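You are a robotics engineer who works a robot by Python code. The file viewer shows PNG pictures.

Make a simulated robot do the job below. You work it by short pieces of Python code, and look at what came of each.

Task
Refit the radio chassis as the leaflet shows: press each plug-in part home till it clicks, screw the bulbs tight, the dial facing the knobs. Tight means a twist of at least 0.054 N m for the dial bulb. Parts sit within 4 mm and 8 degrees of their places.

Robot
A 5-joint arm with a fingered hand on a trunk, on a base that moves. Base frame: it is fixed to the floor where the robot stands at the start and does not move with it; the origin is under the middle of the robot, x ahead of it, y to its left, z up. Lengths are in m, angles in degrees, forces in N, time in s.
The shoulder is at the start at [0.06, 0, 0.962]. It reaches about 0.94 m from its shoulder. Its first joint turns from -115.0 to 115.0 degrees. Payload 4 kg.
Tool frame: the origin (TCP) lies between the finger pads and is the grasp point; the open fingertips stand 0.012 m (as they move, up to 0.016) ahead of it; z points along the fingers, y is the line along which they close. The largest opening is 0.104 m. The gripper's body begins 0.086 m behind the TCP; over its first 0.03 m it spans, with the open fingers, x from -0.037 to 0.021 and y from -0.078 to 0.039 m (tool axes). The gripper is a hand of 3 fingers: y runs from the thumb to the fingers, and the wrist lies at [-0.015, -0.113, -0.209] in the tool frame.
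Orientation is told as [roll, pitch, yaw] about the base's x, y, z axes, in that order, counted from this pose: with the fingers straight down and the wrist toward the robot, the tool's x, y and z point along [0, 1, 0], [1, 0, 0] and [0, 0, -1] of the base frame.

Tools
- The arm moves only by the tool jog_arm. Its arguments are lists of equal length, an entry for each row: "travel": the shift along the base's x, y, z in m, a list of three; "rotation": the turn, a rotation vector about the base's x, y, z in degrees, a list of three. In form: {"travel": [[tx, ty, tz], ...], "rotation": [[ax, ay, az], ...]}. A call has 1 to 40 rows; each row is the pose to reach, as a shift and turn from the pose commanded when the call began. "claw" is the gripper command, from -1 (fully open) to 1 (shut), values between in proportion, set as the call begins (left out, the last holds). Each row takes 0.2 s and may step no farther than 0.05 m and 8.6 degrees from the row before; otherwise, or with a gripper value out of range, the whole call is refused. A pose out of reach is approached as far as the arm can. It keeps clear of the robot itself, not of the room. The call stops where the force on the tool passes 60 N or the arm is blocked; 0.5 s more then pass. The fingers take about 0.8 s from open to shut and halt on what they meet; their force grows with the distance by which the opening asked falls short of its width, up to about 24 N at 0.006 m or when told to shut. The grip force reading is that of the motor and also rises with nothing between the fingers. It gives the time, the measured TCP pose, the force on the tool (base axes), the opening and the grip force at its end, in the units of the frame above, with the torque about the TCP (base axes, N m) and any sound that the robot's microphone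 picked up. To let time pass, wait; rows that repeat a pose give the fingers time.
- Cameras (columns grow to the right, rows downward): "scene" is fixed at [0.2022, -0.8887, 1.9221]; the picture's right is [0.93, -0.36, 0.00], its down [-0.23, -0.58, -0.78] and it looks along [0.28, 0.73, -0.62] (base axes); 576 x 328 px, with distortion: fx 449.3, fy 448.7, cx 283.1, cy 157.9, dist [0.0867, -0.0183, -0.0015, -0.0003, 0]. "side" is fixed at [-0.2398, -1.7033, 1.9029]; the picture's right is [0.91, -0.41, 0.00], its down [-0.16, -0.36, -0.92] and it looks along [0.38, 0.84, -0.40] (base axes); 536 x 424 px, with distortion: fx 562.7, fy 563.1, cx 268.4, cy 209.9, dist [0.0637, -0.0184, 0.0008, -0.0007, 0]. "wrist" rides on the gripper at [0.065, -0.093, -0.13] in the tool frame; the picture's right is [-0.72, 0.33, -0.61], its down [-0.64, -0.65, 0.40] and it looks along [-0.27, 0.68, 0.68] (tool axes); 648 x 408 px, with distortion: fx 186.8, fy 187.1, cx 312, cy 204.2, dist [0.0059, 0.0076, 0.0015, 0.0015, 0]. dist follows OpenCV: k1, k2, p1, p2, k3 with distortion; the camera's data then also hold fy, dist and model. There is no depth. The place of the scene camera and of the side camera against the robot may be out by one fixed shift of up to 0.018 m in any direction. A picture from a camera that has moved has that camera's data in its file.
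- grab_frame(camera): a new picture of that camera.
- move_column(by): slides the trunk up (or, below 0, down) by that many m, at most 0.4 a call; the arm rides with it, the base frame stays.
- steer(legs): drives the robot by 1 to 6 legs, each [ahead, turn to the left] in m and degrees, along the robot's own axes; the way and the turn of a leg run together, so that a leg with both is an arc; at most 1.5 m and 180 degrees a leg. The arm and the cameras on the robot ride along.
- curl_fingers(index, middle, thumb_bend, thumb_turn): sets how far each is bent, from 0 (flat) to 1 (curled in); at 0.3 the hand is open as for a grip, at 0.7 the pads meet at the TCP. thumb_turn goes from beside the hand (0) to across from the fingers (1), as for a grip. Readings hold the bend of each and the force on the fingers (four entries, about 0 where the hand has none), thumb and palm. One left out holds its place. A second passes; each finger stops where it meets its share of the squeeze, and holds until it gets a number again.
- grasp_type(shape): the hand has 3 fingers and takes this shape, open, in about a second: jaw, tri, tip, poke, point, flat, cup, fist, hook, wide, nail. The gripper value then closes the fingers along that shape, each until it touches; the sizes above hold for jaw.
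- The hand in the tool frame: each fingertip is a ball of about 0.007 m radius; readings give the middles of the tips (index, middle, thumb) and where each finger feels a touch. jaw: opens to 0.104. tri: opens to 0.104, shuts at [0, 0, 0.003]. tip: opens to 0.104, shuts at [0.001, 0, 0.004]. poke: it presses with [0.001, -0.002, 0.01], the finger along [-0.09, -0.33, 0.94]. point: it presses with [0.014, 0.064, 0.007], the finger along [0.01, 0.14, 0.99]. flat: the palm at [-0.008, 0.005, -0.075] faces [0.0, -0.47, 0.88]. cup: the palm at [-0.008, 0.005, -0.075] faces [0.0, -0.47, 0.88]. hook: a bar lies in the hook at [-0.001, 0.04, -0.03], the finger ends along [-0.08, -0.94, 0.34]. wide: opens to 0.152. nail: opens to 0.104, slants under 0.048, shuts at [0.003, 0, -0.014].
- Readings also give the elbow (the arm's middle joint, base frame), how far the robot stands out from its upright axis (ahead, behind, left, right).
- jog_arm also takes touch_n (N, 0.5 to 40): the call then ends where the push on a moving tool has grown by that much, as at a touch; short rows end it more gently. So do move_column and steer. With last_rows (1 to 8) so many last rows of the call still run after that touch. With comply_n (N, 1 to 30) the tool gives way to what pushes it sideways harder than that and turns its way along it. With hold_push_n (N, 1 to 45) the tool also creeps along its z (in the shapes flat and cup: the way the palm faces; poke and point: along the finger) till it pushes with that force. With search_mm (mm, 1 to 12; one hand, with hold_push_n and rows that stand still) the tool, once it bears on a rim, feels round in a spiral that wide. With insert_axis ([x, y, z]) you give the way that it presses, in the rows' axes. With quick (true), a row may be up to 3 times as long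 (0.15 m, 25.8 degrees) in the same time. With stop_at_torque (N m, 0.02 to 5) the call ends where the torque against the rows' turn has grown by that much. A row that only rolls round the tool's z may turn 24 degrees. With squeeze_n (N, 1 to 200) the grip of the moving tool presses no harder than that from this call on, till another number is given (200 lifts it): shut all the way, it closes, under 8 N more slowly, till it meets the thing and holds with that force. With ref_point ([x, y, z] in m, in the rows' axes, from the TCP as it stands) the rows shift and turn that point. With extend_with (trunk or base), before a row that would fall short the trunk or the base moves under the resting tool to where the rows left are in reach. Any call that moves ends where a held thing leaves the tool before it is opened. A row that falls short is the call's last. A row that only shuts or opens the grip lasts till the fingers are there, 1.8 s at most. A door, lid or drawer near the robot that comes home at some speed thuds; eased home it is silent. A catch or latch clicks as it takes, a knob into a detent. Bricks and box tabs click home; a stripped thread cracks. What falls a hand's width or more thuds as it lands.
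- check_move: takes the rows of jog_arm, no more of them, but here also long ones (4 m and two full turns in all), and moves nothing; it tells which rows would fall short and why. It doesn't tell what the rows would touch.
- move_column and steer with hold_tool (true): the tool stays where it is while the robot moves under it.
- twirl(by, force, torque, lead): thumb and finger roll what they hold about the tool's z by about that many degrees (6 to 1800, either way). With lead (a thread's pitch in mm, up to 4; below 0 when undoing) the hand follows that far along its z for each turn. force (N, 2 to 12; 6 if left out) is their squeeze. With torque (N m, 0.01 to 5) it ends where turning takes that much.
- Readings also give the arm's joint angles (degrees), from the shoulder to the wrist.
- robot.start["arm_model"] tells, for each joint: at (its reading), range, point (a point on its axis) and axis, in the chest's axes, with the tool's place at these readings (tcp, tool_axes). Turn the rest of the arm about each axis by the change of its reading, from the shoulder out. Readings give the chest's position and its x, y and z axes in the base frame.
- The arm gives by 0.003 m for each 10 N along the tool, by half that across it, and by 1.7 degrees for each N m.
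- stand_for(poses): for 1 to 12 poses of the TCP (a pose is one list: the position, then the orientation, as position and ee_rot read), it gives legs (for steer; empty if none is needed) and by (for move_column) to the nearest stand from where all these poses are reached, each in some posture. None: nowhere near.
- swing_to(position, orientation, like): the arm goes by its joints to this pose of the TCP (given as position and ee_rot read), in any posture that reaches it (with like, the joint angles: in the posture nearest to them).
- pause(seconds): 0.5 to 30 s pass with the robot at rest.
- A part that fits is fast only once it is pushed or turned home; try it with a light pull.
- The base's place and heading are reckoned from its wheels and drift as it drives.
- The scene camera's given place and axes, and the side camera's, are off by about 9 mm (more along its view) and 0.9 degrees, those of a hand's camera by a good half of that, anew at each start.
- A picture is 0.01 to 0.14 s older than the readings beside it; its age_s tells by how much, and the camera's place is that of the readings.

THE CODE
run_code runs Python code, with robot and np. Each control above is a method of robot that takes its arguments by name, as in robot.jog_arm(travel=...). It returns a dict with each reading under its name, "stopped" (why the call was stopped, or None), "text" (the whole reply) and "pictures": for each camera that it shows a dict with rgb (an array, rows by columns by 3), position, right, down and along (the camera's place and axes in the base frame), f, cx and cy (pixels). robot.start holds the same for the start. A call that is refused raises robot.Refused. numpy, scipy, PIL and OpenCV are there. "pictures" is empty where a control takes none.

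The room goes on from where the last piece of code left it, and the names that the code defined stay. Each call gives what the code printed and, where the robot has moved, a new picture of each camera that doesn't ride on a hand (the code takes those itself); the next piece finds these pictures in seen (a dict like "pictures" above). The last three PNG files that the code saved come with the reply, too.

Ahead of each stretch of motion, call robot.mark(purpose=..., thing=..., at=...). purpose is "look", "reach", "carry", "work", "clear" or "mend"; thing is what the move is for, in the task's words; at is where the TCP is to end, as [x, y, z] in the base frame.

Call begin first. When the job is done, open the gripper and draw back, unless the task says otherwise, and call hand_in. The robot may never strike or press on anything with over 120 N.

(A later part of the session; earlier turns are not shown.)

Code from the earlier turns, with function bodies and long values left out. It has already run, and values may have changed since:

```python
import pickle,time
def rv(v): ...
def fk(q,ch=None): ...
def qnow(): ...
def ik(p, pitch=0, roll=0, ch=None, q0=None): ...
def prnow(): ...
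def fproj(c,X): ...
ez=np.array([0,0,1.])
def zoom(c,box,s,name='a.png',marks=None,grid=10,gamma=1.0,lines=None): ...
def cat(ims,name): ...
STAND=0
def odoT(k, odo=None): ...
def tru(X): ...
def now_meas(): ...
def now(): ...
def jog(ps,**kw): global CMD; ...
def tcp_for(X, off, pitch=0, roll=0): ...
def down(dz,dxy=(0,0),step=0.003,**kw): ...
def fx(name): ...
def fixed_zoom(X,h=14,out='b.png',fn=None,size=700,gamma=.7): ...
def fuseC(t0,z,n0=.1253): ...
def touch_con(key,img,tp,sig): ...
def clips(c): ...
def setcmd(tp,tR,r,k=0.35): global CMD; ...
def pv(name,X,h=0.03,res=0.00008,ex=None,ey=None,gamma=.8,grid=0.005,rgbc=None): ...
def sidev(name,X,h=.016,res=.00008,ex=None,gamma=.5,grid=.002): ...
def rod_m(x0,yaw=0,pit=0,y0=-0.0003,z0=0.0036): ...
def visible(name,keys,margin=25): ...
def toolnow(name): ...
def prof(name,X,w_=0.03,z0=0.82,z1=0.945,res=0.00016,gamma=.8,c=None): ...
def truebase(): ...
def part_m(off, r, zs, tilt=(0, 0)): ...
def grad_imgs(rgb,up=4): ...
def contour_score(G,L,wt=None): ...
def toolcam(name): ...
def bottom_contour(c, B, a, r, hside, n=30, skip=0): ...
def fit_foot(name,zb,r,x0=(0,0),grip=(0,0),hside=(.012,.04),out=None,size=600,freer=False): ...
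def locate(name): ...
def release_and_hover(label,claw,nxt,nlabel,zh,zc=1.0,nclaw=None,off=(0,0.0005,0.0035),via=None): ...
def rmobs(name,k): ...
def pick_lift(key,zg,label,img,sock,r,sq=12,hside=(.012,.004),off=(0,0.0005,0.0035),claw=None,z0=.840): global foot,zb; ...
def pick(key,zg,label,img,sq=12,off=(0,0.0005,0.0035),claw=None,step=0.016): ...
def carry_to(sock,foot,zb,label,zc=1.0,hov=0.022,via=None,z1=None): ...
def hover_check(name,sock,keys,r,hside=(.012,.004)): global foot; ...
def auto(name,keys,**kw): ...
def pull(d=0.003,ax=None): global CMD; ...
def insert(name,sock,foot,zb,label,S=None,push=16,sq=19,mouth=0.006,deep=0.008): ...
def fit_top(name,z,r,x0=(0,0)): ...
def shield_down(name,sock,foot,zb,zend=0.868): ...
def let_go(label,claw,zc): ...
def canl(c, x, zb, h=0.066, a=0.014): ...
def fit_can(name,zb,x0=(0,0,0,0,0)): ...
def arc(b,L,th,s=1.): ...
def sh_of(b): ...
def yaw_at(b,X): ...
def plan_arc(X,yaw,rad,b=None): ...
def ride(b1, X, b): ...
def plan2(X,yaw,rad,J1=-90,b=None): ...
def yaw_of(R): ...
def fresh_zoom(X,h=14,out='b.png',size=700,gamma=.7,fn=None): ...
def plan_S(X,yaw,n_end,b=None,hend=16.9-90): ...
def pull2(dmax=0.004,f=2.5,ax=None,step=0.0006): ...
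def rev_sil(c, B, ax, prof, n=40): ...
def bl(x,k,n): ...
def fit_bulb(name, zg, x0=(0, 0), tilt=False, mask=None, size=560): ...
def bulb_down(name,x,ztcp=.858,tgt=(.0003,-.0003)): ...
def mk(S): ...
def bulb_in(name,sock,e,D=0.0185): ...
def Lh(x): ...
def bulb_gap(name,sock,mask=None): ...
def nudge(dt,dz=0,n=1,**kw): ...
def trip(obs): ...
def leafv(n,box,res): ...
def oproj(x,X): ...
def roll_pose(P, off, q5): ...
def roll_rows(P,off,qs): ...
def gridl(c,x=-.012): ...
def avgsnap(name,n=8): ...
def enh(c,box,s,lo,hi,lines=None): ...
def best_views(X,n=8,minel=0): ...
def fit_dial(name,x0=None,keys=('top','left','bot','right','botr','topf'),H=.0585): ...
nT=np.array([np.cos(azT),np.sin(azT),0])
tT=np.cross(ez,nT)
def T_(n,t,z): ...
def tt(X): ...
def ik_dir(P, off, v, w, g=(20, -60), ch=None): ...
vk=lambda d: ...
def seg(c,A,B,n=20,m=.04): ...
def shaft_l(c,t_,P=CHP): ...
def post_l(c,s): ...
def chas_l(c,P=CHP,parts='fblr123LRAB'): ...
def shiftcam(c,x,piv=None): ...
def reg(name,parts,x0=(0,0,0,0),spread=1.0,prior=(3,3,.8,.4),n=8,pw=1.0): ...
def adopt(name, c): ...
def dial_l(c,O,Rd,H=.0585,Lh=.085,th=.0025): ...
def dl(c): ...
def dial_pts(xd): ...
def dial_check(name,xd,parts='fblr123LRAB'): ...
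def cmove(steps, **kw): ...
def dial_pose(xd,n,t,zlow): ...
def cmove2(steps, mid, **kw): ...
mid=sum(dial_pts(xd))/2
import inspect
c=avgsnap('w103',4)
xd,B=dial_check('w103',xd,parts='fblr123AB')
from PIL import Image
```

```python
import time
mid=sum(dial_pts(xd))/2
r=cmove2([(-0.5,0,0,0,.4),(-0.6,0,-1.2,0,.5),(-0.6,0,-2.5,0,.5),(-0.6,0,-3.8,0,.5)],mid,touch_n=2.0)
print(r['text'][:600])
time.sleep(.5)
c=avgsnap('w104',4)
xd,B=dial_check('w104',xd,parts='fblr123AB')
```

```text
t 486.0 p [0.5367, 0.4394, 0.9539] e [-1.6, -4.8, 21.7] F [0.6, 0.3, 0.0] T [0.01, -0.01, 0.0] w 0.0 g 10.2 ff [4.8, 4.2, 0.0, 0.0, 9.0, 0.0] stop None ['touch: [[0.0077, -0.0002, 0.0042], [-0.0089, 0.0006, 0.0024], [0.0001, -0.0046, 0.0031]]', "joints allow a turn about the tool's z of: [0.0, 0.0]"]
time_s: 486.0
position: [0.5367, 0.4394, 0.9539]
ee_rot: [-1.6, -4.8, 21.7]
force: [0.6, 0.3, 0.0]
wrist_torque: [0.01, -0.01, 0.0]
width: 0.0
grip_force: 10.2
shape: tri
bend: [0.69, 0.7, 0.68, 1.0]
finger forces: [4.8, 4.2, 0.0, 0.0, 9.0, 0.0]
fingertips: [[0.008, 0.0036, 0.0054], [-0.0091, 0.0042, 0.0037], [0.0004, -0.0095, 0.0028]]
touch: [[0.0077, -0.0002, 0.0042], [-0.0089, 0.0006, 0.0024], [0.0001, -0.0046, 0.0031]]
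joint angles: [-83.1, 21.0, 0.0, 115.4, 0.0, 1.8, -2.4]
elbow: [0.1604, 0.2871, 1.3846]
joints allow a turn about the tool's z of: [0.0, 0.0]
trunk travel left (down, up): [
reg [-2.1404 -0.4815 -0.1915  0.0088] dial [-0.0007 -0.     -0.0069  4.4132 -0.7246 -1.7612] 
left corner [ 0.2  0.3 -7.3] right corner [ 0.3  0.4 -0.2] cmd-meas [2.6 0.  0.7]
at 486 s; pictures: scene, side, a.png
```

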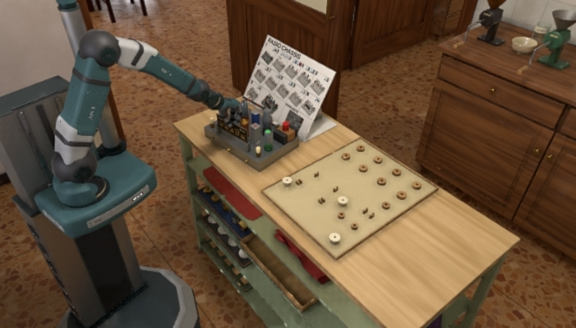

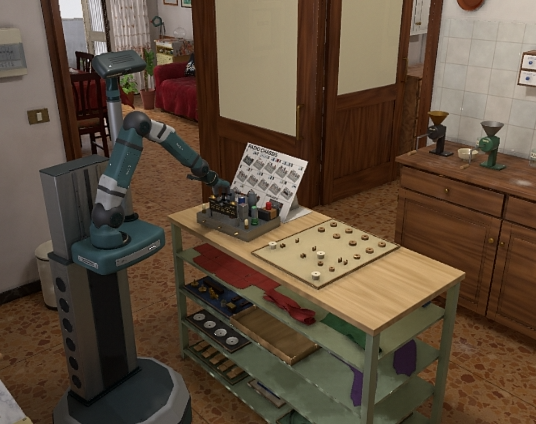

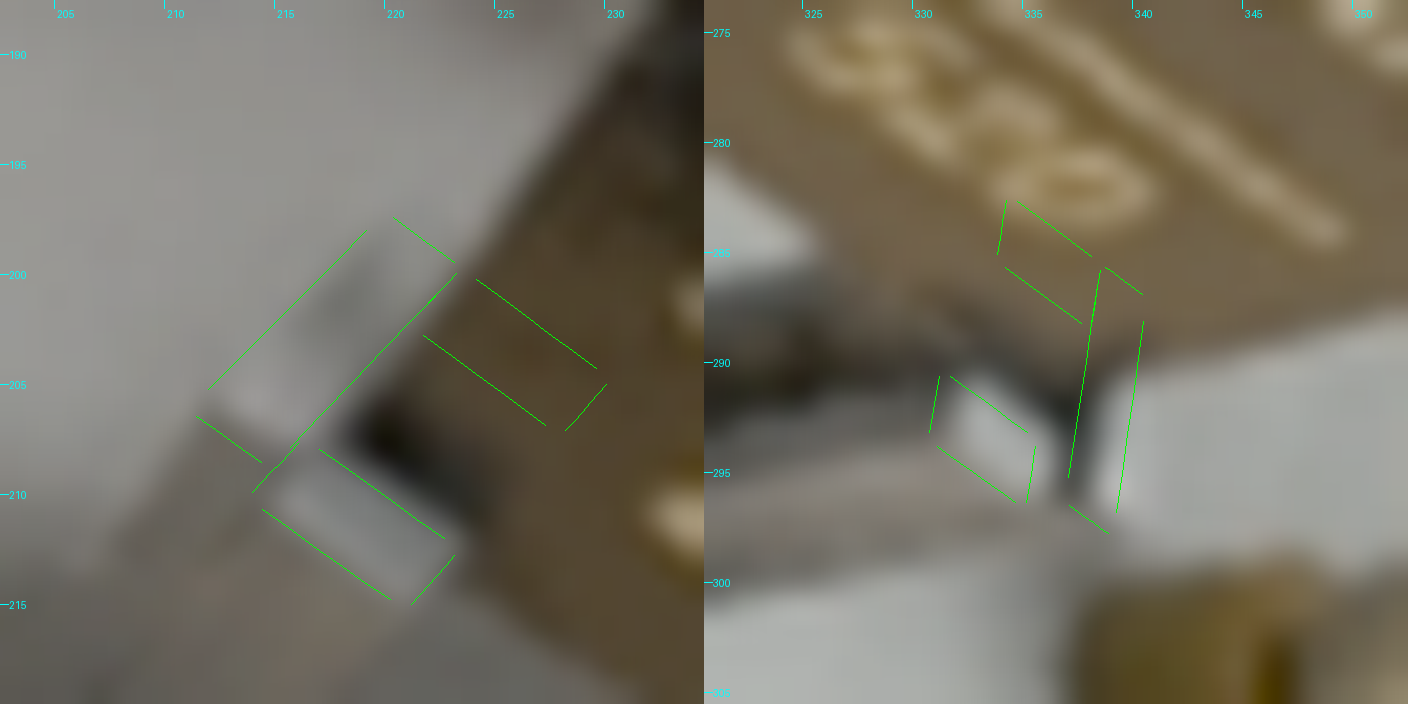

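```python
p,R=now();Q,_=odoT(STAND);a,b=prnow();mid=sum(dial_pts(xd))/2
Ra=fk(ik(p,a,b)[0])[1];P=p+Ra@mid
C=np.array([nT,tT,ez])
for dz,da,db in[(0,0,0),(0,-2,0),(0,-4,0),(0,0,1),(-30,0,0),(-30,-2,0),(-30,-3,0)]:
    pp=tcp_for(tru(P+ez*dz/1000),mid,a+da,b+db);Rn=fk(ik(pp,a+da,b+db)[0])[1];Rd=C@Q@Rn@rv(xd[3:])
    print(dz,da,db,'long axis(n,t,z)*170',np.round(Rd[:,0]*170,1),'down axis*58',np.round(Rd[:,2]*58.5,1),np.round((C@Q@(pp-p))*1000,1))
```

```text
0 0 0 long axis(n,t,z)*170 [ -0.2 169.9  -7.1] down axis*58 [  0.3  -2.4 -58.4] [ 0. -0. -0.]
0 -2 0 long axis(n,t,z)*170 [ -0.4 169.9  -6.7] down axis*58 [ -1.7  -2.3 -58.4] [ 1.7 -0.1 -0.1]
0 -4 0 long axis(n,t,z)*170 [ -0.6 169.9  -6.4] down axis*58 [ -3.8  -2.2 -58.3] [ 3.5 -0.2 -0.2]
0 0 1 long axis(n,t,z)*170 [  2.4 169.9  -5.1] down axis*58 [  0.3  -1.8 -58.5] [-0.  -0.6  0. ]
-30 0 0 long axis(n,t,z)*170 [ -0.2 169.9  -7.1] down axis*58 [  0.3  -2.4 -58.4] [  0.  -0. -30.]
-30 -2 0 long axis(n,t,z)*170 [ -0.4 169.9  -6.7] down axis*58 [ -1.7  -2.3 -58.4] [  1.7  -0.1 -30.1]
-30 -3 0 long axis(n,t,z)*170 [ -0.5 169.9  -6.6] down axis*58 [ -2.8  -2.3 -58.4] [  2.6  -0.2 -30.2]
at 486 s; pictures: none, as the robot has not moved
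```

```python
robot.mark(purpose='work',thing='dial',at=[0.5367,0.4385,0.921])
r=cmove([(0,0,-3),(0,-.1,-7),(0,-.3,-12),(0,-.6,-17),(0,-.9,-22),(0,-1.3,-26),(0,-1.7,-29),(0,-2.1,-32),(0,-2.4,-35)],touch_n=3.0)
print(r['text'][:500])
time.sleep(.5)
c=avgsnap('w105',4)
xd,B=dial_check('w105',xd,parts='fblr123AB')
Image.fromarray(c['rgb']).crop((150,100,450,380)).resize((1200,1120),Image.LANCZOS).save('b.png')
```

```text
t 488.6 p [0.5365, 0.4385, 0.9221] e [-1.7, -4.8, 21.6] F [1.0, 0.7, 1.0] T [0.04, 0.01, 0.03] w 0.0 g 10.1 ff [5.1, 4.2, 0.1, 0.0, 9.3, 0.0] stop stopped in row 9: the force on the tool changed by as much as was asked; the commanded pose now lies on the row's line, as far along as the tool got ['touch: [[0.0081, 0.0009, 0.004], [-0.0093, 0.0008, 0.0026], [-0.0004, -0.0054, 0.0021]]', "joints allow a turn about the tool's z of: [0.0, 0.0]", "stopped in row 9: the force on the tool changed by as much as was asked; the commanded pose now lies on the row's line, as far along as the tool got"]
time_s: 488.6
position: [0.5365, 0.4385, 0.9221]
ee_rot: [-1.7, -4.8, 21.6]
force: [1.0, 0.7, 1.0]
wrist_torque: [0.04, 0.01, 0.03]
width: 0.0
grip_force: 10.1
shape: tri
bend: [0.69, 0.7, 0.68, 1.0]
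finger forces: [5.1, 4.2, 0.1, 0.0, 9.3, 0.0]
fingertips: [[0.008, 0.0036, 0.0054], [-0.0091, 0.0042, 0.0037], [0.0004, -0.0095, 0.0028]]
touch: [[0.0081, 0.0009, 0.004], [-0.0093, 0.0008, 0.0026], [-0.0004, -0.0054, 0.0021]]
joint angles: [-82.9, 24.9, 0.0, 116.3, 0.0, -3.1, -2.5]
elbow: [0.1793, 0
reg [-2.4251 -1.7713 -0.3746 -0.0883] dial [-0.0009 -0.0009 -0.0084  4.0745  1.9515 -2.1744] 
left corner [ -1.2   0.8 -35.2] right corner [ -0.    0.8 -35.9] cmd-meas [2.4 0.8 1.1]
at 489 s; pictures: scene, side, a.png, b.png
```

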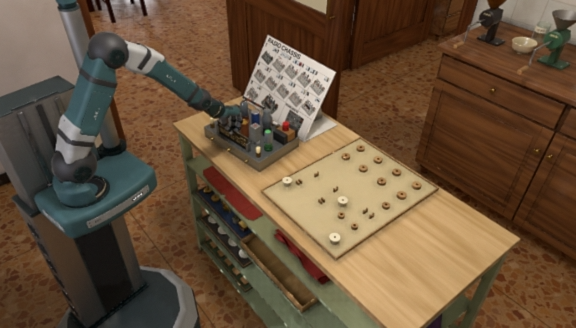

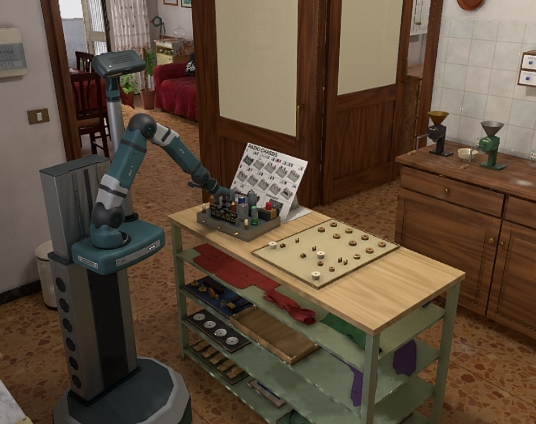

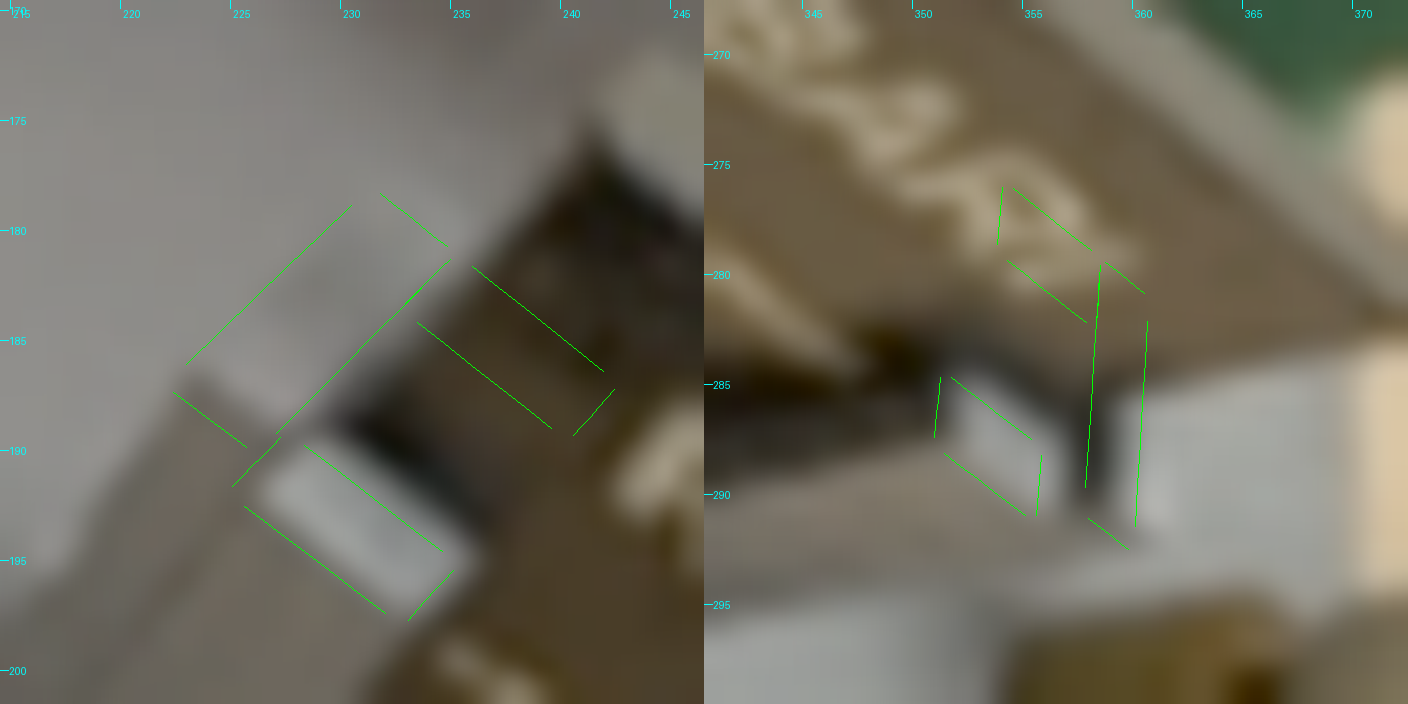

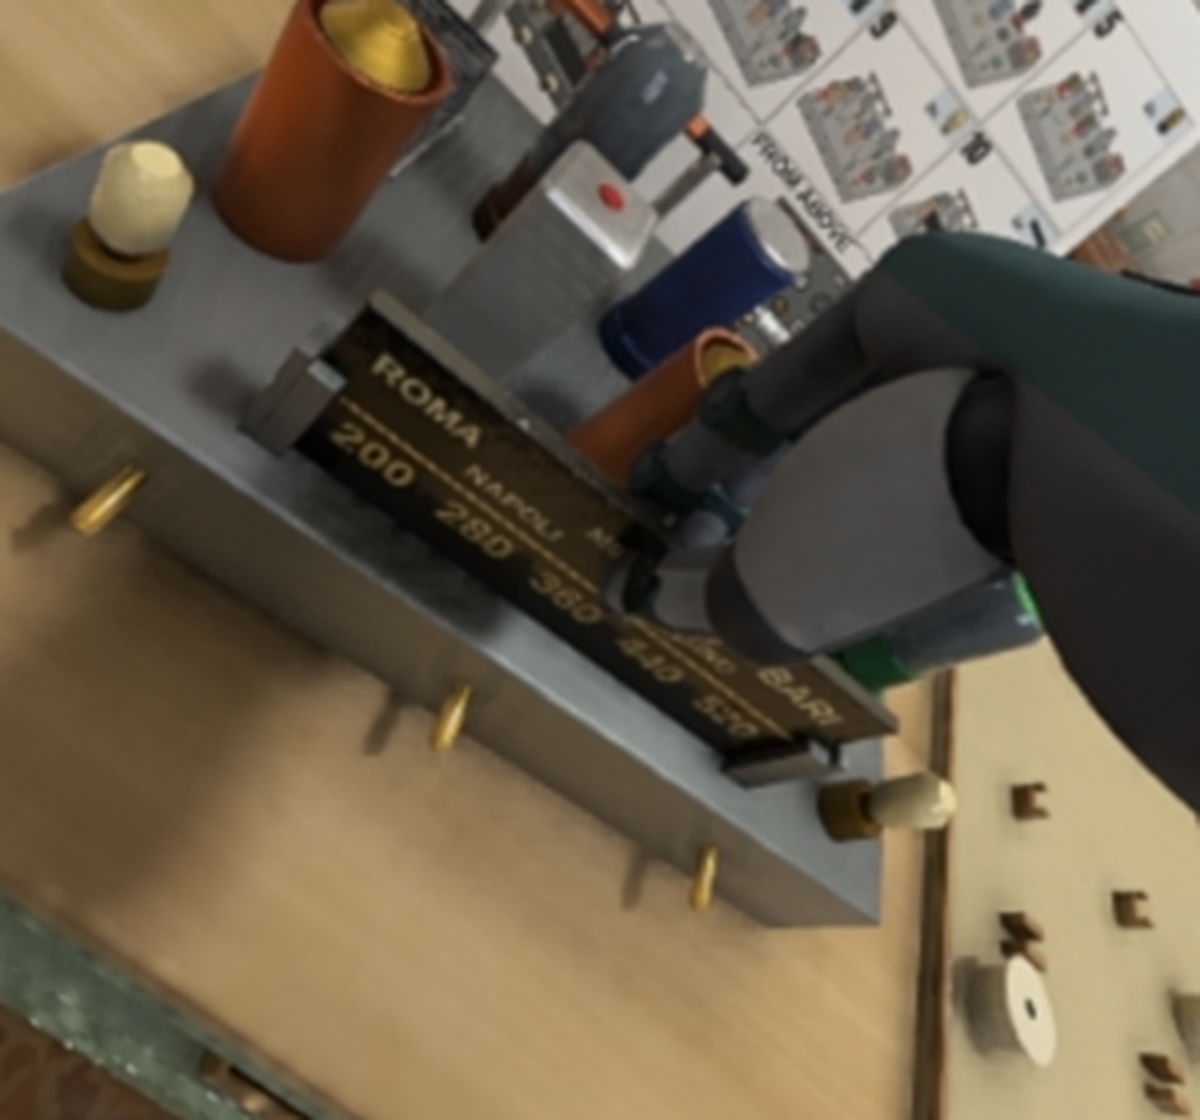

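```python
z0=now_meas()[0][2]
r=cmove([(0,0,0),(0,0,-1.5),(0,0,-3),(0,0,-4.5),(0,0,-5.5),(0,0,-6.5),(0,0,-7.5)],touch_n=14.0,squeeze_n=20)
print(r['text'][:420]);print([l for l in r['text'].split('\n') if 'sound' in l or 'click' in l or 'snap' in l], r['position'][2]-z0)
```

```text
t 490.2 p [0.5386, 0.437, 0.9188] e [-1.7, -5.5, 21.5] F [0.5, 0.7, 11.6] T [0.03, 0.03, -0.05] w 0.0 g 20.2 ff [12.1, 9.9, 0.1, 0.0, 22.4, 0.0] stop None ['touch: [[0.0103, -0.0004, 0.0042], [-0.0078, 0.0002, 0.0039], [-0.0002, -0.0041, 0.002]]', "joints allow a turn about the tool's z of: [0.0, 0.0]"]
time_s: 490.2
position: [0.5386, 0.437, 0.9188]
ee_rot: [-1.7, -5.5, 21.5]
force: [0.5, 0.7, 11.6]
wrist_torque: [0.03, 0.03, -0.05]
width: 0.0
grip_force: 20.2
shape: tri
bend: [0.7, 0.7, 0.68, 1.0]
finger forces: [12.1, 9.9, 0.1, 0.0, 22.4, 0.0]
fingertips: [[0.0103, 0.0042, 0.0037], [-0.008, 0.0054, 0.0043], [0.0, -0.0084, 0.0026]]
touch: [[0.0103, -0.0004, 0.0042], [-0.0078, 0.0002, 0.0039], [-0.0002, -0.0041, 0.
[] -0.0033000000000000806
at 490 s; pictures: scene, side
```

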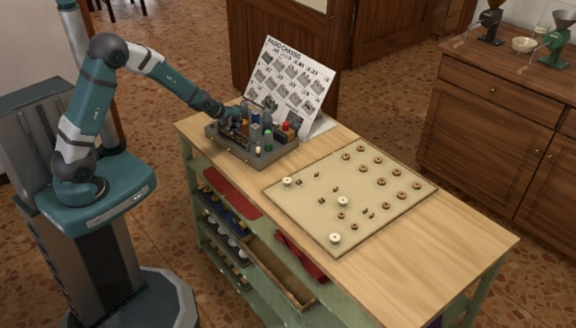

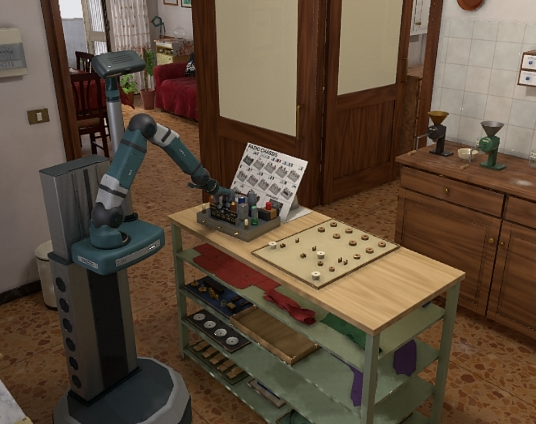

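```python
print(r['text'][420:])
c=avgsnap('w106',6)
xd2,B=dial_check('w106',xd,parts='fblr123AB')
x,cr=reg('w106','fblr123AB',n=4)
L=[seg(cr,T_(-.0025,.0778,z),T_(-.0025,-.0778,z),20,.0) for z in(.870,.9285)]
L+=[seg(cr,T_(.0025,.085,.9285),T_(.0025,-.085,.9285),20,.0)]
zoom(cr,(205,160,385,305),7,'b.png',lines=L,gamma=.6)
```

```text
002]]
joint angles: [-82.8, 25.2, 0.0, 116.5, 0.0, -4.2, -2.5]
elbow: [0.1816, 0.295, 1.3741]
joints allow a turn about the tool's z of: [0.0, 0.0]
trunk travel left (down, up): [-0.594, 0.396]
robot x, y, heading: [-0.0127, 0.2898, -63.4]
stands out: [0.286, 0.286, 0.599, 0.326]
chest position: [-0.0129, 0.291, 1.0814]
chest axes: [[0.4498, -0.8931, 0.0003], [0.8931, 0.4498, 0.0008], [-0.0008, -0.0001, 1.0]]
reg [-1.4193 -1.0914  0.2414 -0.1232] dial [-0.0003 -0.0005 -0.0102  5.4677  2.0171 -2.3489] 
left corner [ -1.    0.4 -35.3] right corner [  0.3   0.4 -35.9] cmd-meas [ 1.5  1.9 -4.6]
at 490 s; pictures: a.png, b.png
```

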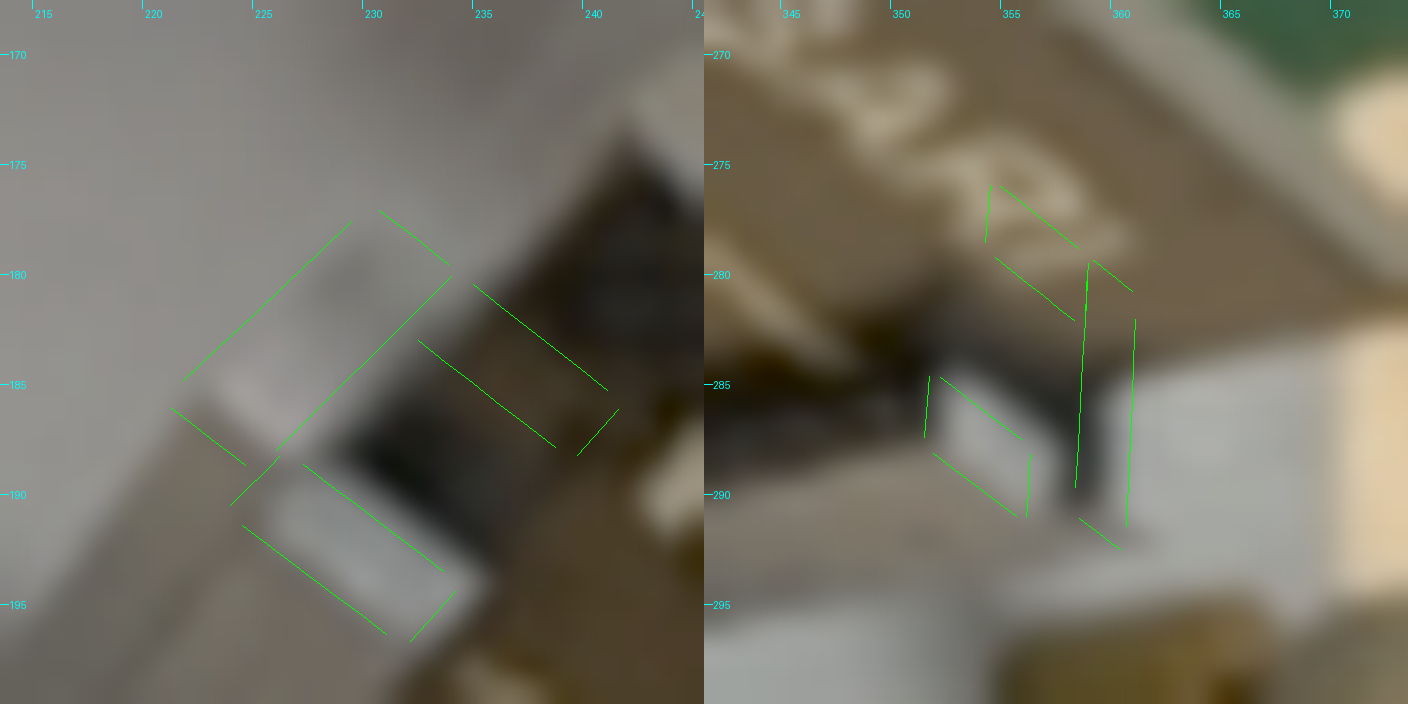

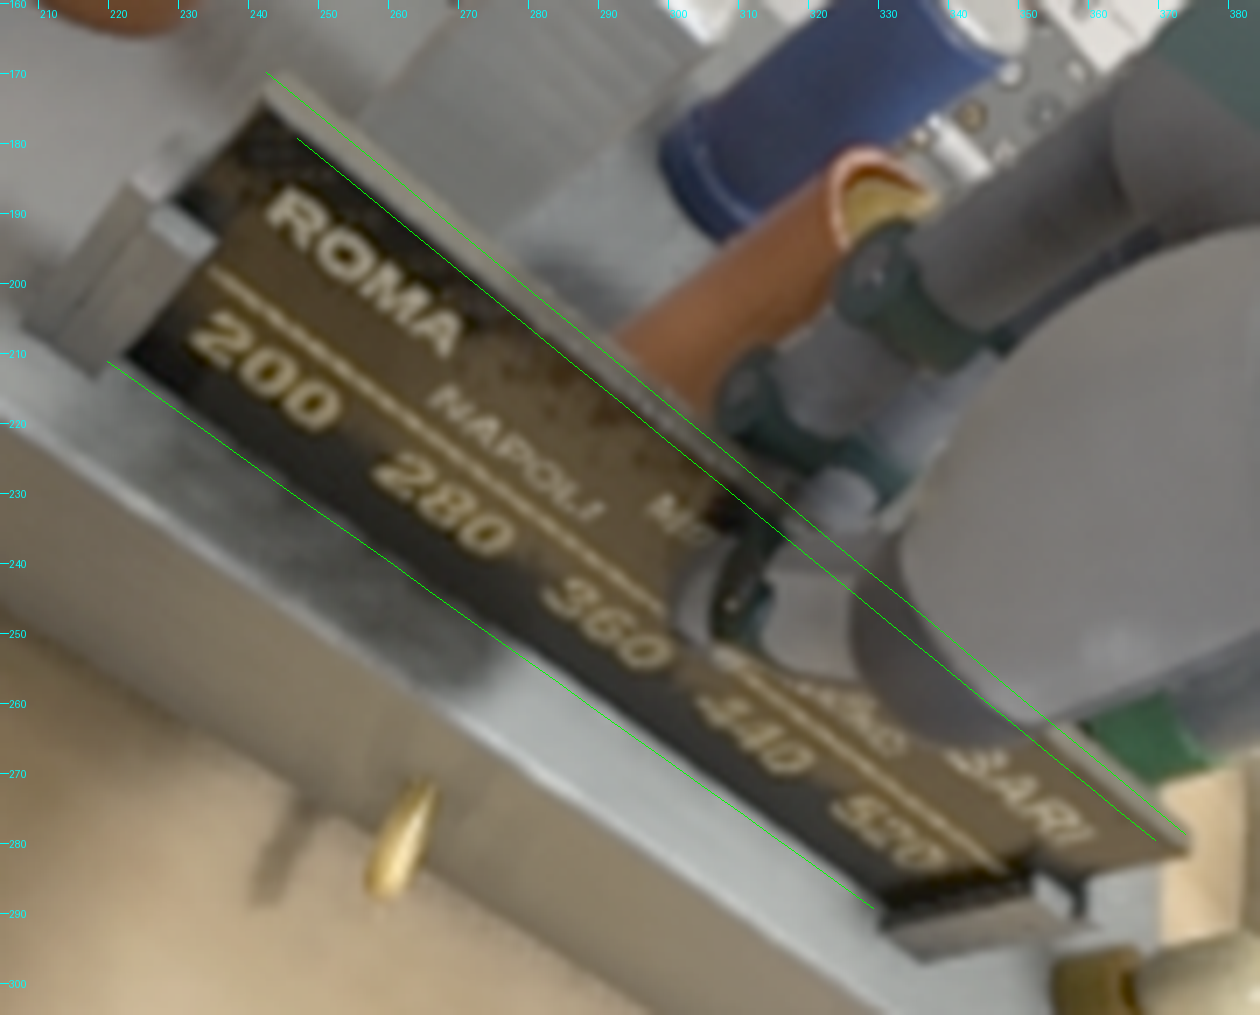

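```python
z0=now_meas()[0][2]
r=cmove([(0,0,-1),(0,0,-2),(0,0,-3),(0,0,-4),(0,0,-4.5),(0,0,-4.5)],touch_n=9.0,squeeze_n=24)
print(r['text'][:420]);print([l for l in r['text'].split('\n') if 'sound' in l or 'click' in l or 'snap' in l], r['position'][2]-z0)
c=avgsnap('w107',6)
xd2,B=dial_check('w107',xd2,parts='fblr123AB')
x,cr=reg('w107','fblr123AB',n=4)
L=[seg(cr,T_(-.0025,.0778,z),T_(-.0025,-.0778,z),20,.0) for z in(.870,.9285)]
L+=[seg(cr,T_(.0025,.085,.9285),T_(.0025,-.085,.9285),20,.0)]
zoom(cr,(205,160,385,305),7,'a.png',lines=L,gamma=.6)
```

```text
t 492.0 p [0.5391, 0.4371, 0.9191] e [-1.6, -5.6, 21.4] F [-2.9, -1.0, 3.5] T [0.0, 0.05, -0.05] w 0.0 g 24.4 ff [13.2, 9.9, 0.1, 0.0, 26.7, 0.1] stop stopped in row 6: the force on the tool changed by as much as was asked; the commanded pose now lies on the row's line, as far along as the tool got ['touch: [[0.0107, 0.0004, 0.004], [-0.0105, 0.0015, 0.0048], [0.0005, -0.0058, 0.0031]]', "joints allow a turn about the tool's z of: [0.0, 0.0]", "stopped in row 6: the force on the tool changed by as much as was asked; the commanded pose now lies on the row's line, as far along as the tool got"]
time_s: 492.0
position: [0.5391, 0.4371, 0.9191]
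ee_rot: [-1.6, -5.6, 21.4]
force: [-2.9, -1.0, 3.5]
wrist_torque: [0.0, 0.05, -0.05]
width: 0.0
grip_force: 24.4
shape: tri
bend: [0.69, 0.7, 0.68, 1.0]
finger forces: [13.2, 9.9, 0.1, 0.0, 26.7, 0.1]
fingertips: [[0.0113, 0.0048, 0.0044], [-0.0104, 0.0048, 0.0046], [0.0, -0.0084, 0.0026]]
touch: [[0.0107, 0.0004, 0.004], [-0.0105, 0.0015, 0.0048], [0.0005, -0.0058, 0.
[] 0.000300000000000078
reg [-1.7298 -0.7915 -0.2373 -0.1043] dial [-0.0004 -0.0006 -0.0101  6.8425  2.245  -2.689 ] 
left corner [ -2.4   0.5 -34.4] right corner [ -0.3   0.5 -36. ] cmd-meas [ 2.9 -0.4 -0.5]
at 492 s; pictures: scene, side, a.png
```

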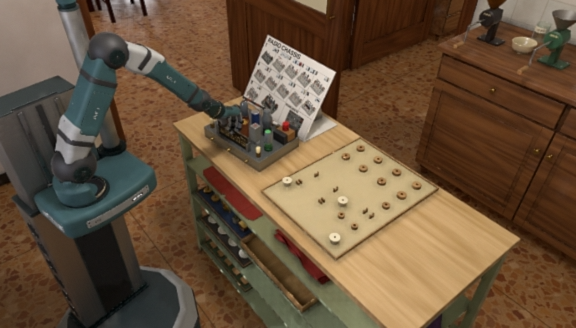

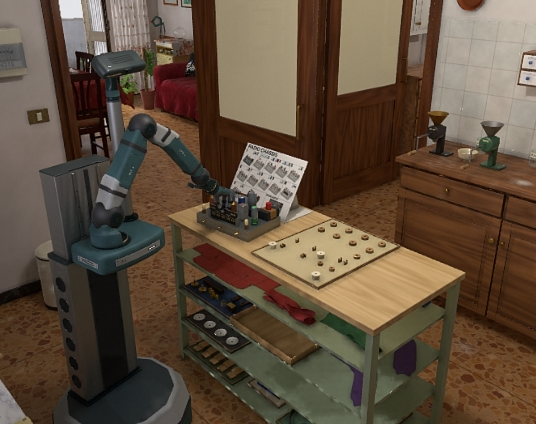

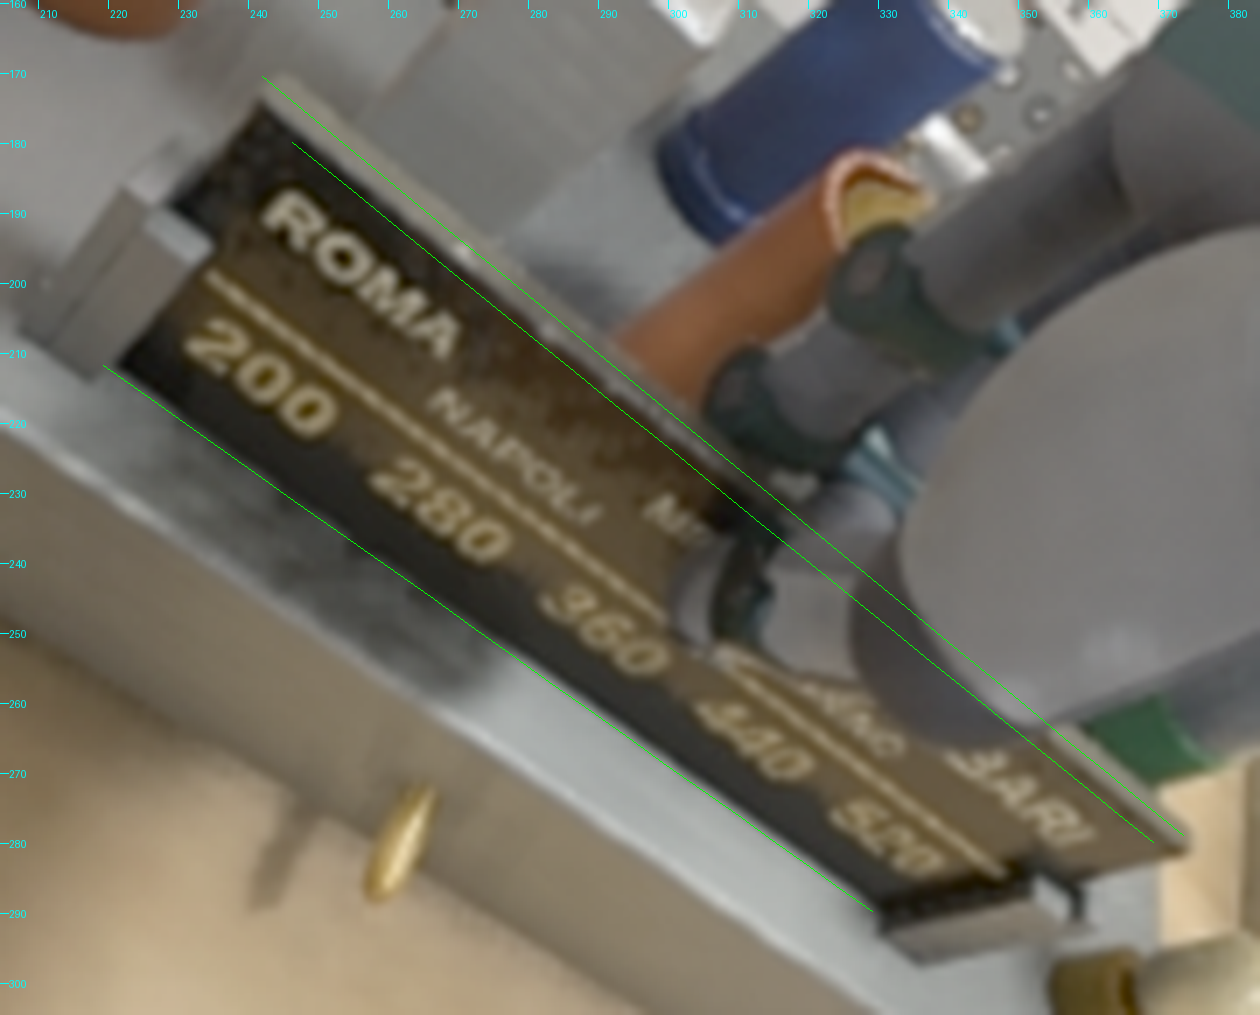

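```python
c=avgsnap('w108',12)
x,cr=reg('w108','fblr123AB',n=4);print(x)
def post_full(c,s):
    q=lambda n,t,z:T_(n,s*t,z);o=post_l(c,s)
    o+=[seg(c,q(-.0069,.0778,.870),q(-.0069,.0898,.870),6,0),seg(c,q(-.0069,.0778,.870),q(-.0029,.0778,.870),6,0),seg(c,q(-.0069,.0778,.870),q(-.0069,.0778,.905),6,0),seg(c,q(-.0069,.0898,.870),q(-.0069,.0898,.908),6,0),seg(c,q(-.0029,.0778,.870),q(-.0029,.0778,.905),6,0)]
    return o
L=[seg(cr,T_(-.0025,.0778,z),T_(-.0025,-.0778,z),20,.0) for z in(.870,)]+[seg(cr,T_(-.018,.158,.87),T_(-.018,-.158,.87),30,0)]
ims=[zoom(cr,(200,180,250,230),14,None,lines=L+post_full(cr,1),gamma=.5,grid=5),zoom(cr,(315,265,365,315),14,None,lines=L+post_full(cr,-1),gamma=.5,grid=5)]
cat(ims,'a.png')
ims=[zoom(cr,(200,180,250,230),14,None,gamma=.5,grid=5),zoom(cr,(315,265,365,315),14,None,gamma=.5,grid=5)]
cat(ims,'b.png')
for t in(.07,0,-.07):
    a=fproj(cr,T_(-.0025,t,.87))[0];print(t,a,fproj(cr,T_(-.0025,t,.871))[0]-a,fproj(cr,T_(-.0015,t,.87))[0]-a)
```

```text
[-1.7246 -0.7737 -0.2376 -0.1033]
0.07 [226.2864 216.7245] [ 0.3916 -0.4192] [ 0.5823 -0.6954]
0 [280.6947 255.2928] [ 0.5086 -0.2615] [ 0.3257 -0.7602]
-0.07 [324.7525 286.6513] [ 0.5775 -0.1529] [ 0.1517 -0.7915]
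at 492 s; pictures: a.png, b.png
```

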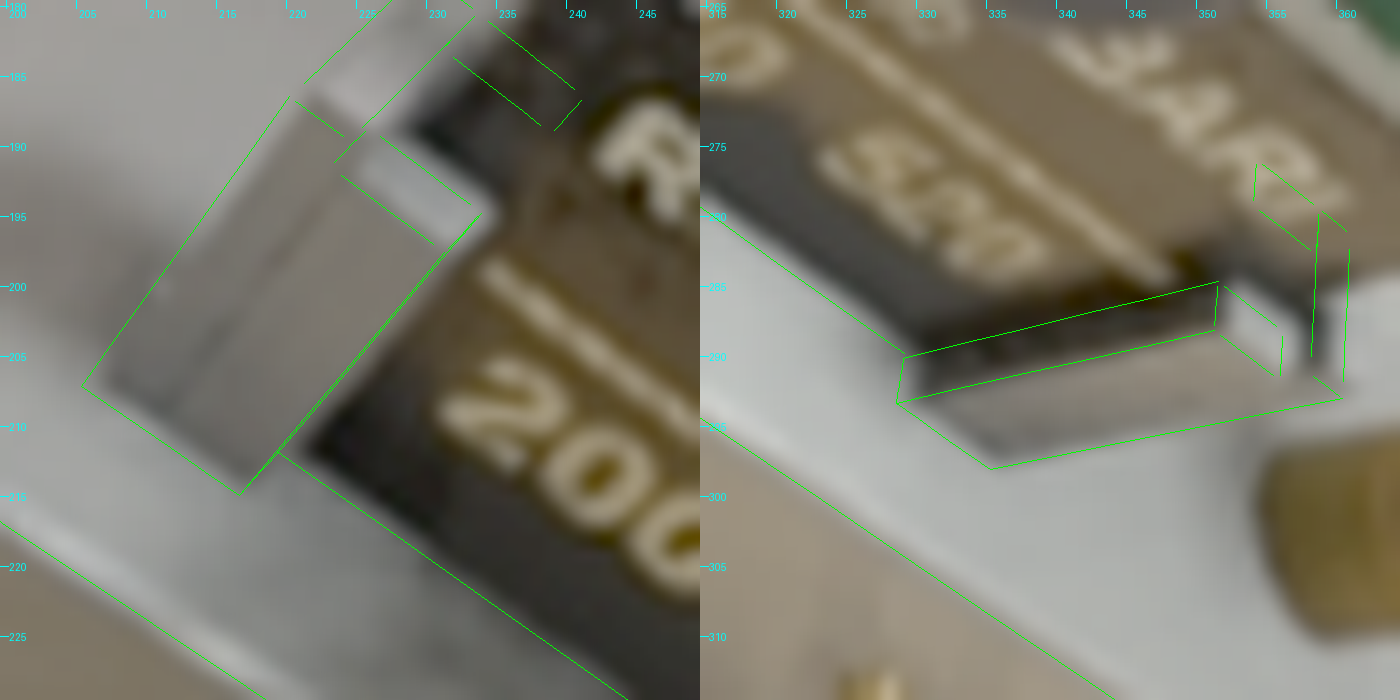

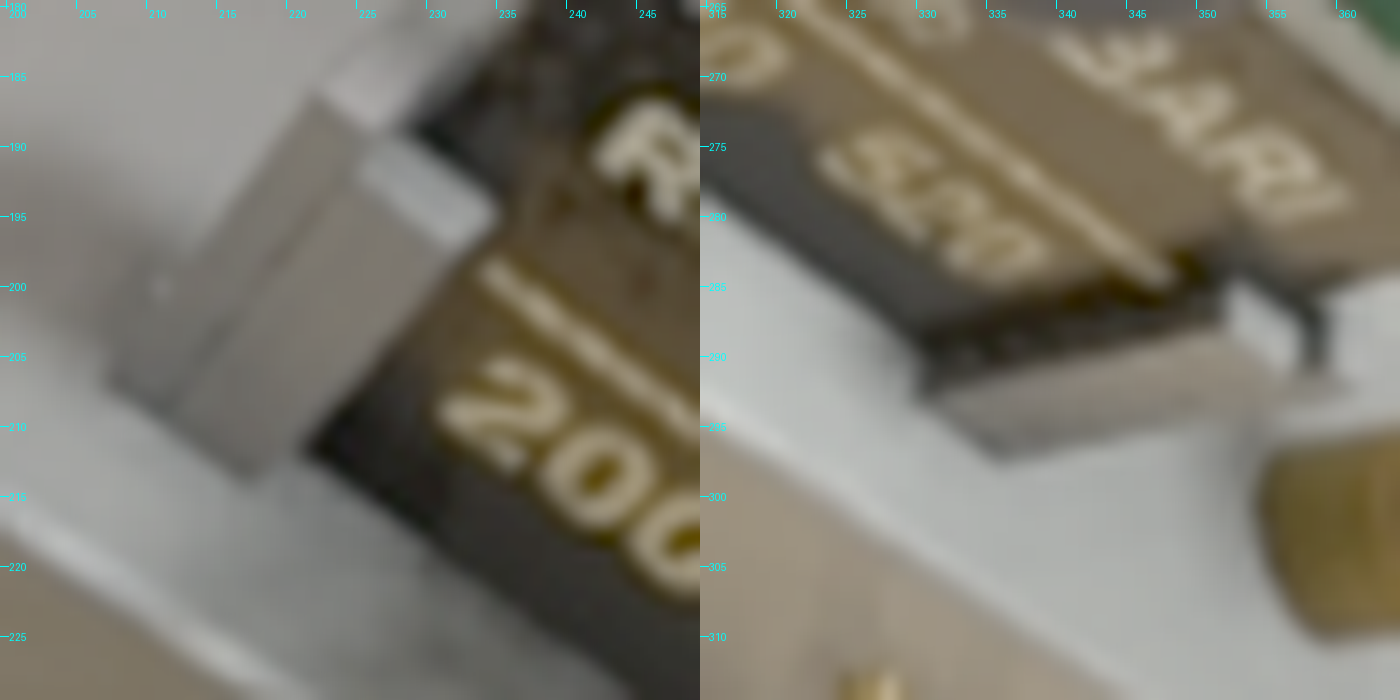

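```python
z0=now_meas()[0][2]
r=cmove([(-.5,0,-3),(-1,0,-6),(-1.5,0,-8.5),(-1.5,0,-10),(-1.5,0,-10),(-1.5,0,-10)])
print(r['text'][:420]);print([l for l in r['text'].split('\n') if 'sound' in l or 'click' in l or 'snap' in l or 'mean' in l], r['position'][2]-z0)
```

```text
t 493.2 p [0.5388, 0.4371, 0.9184] e [-1.5, -6.2, 21.4] F [-4.1, -1.5, 20.5] T [-0.02, 0.11, -0.02] w 0.0 g 24.2 ff [14.5, 11.6, 0.0, 0.0, 30.6, 0.1] stop None ['mean force: [-3.76, -0.83, 20.34]', 'touch: [[0.0109, 0.0001, 0.0042], [-0.0109, 0.0011, 0.0044], [0.0002, -0.0048, 0.0036]]', "joints allow a turn about the tool's z of: [0.0, 0.0]"]
time_s: 493.2
position: [0.5388, 0.4371, 0.9184]
ee_rot: [-1.5, -6.2, 21.4]
force: [-4.1, -1.5, 20.5]
mean force: [-3.76, -0.83, 20.34]
wrist_torque: [-0.02, 0.11, -0.02]
width: 0.0
grip_force: 24.2
shape: tri
bend: [0.69, 0.7, 0.68, 1.0]
finger forces: [14.5, 11.6, 0.0, 0.0, 30.6, 0.1]
fingertips: [[0.0113, 0.0048, 0.0044], [-0.0104, 0.0048, 0.0046], [0.0, -0.0084, 0.0026]]
touch: [[0.0109, 0.0001, 0.0042], [-0.0109
['mean force: [-3.76, -0.83, 20.34]'] -0.0007000000000000339
at 493 s; pictures: scene, side
```

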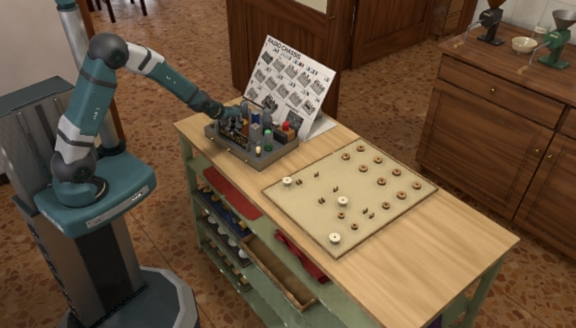

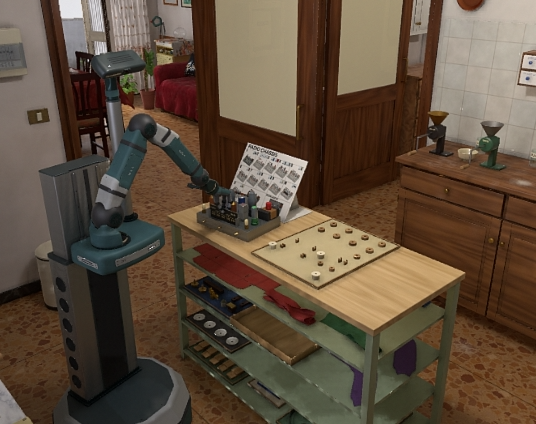

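```python
r=cmove([(0,0,-3),(0,0,-3),(0,0,-3),(0,0,3),(0,0,8),(0,0,10.5)])
print(r['text'][:330]);print([l for l in r['text'].split('\n') if 'sound' in l or 'click' in l or 'snap' in l or 'mean' in l], r['position'][2]-z0)
print(now()[0],prnow())
```

```text
t 494.9 p [0.5388, 0.4371, 0.9189] e [-1.6, -5.7, 21.4] F [0.6, -0.5, 2.4] T [0.01, -0.04, -0.01] w 0.0 g 23.7 ff [13.8, 11.5, 0.0, 0.0, 25.7, 0.1] stop None ['touch: [[0.0108, -0.0004, 0.0042], [-0.0083, 0.0014, 0.004], [0.0014, -0.005, 0.0028]]', "joints allow a turn about the tool's z of: [0.0, 0.0]"]
time_s: 494.9
position: [0.5388, 0.4371, 0.9189]
ee_rot: [-1.6, -5.7, 21.4]
force: [0.6, -0.5, 2.4]
wrist_torque: [0.01, -0.04, -0.01]
width: 0.0
grip_force: 23.7
shape: tri
bend: [0.69, 0.7, 0.68, 1.0]
finger forces: [13.8, 11.5, 0.0, 0.0, 25.7, 0.1]
fingertips: [[0.0113, 0.0048, 0.0044], [-0.0091, 0.005, 0.0043], [0.0, -0.0084
[] -0.00019999999999997797
[0.5377 0.4365 0.9196] (np.float64(5.800000000000009), np.float64(-2.4))
at 495 s; pictures: scene, side
```

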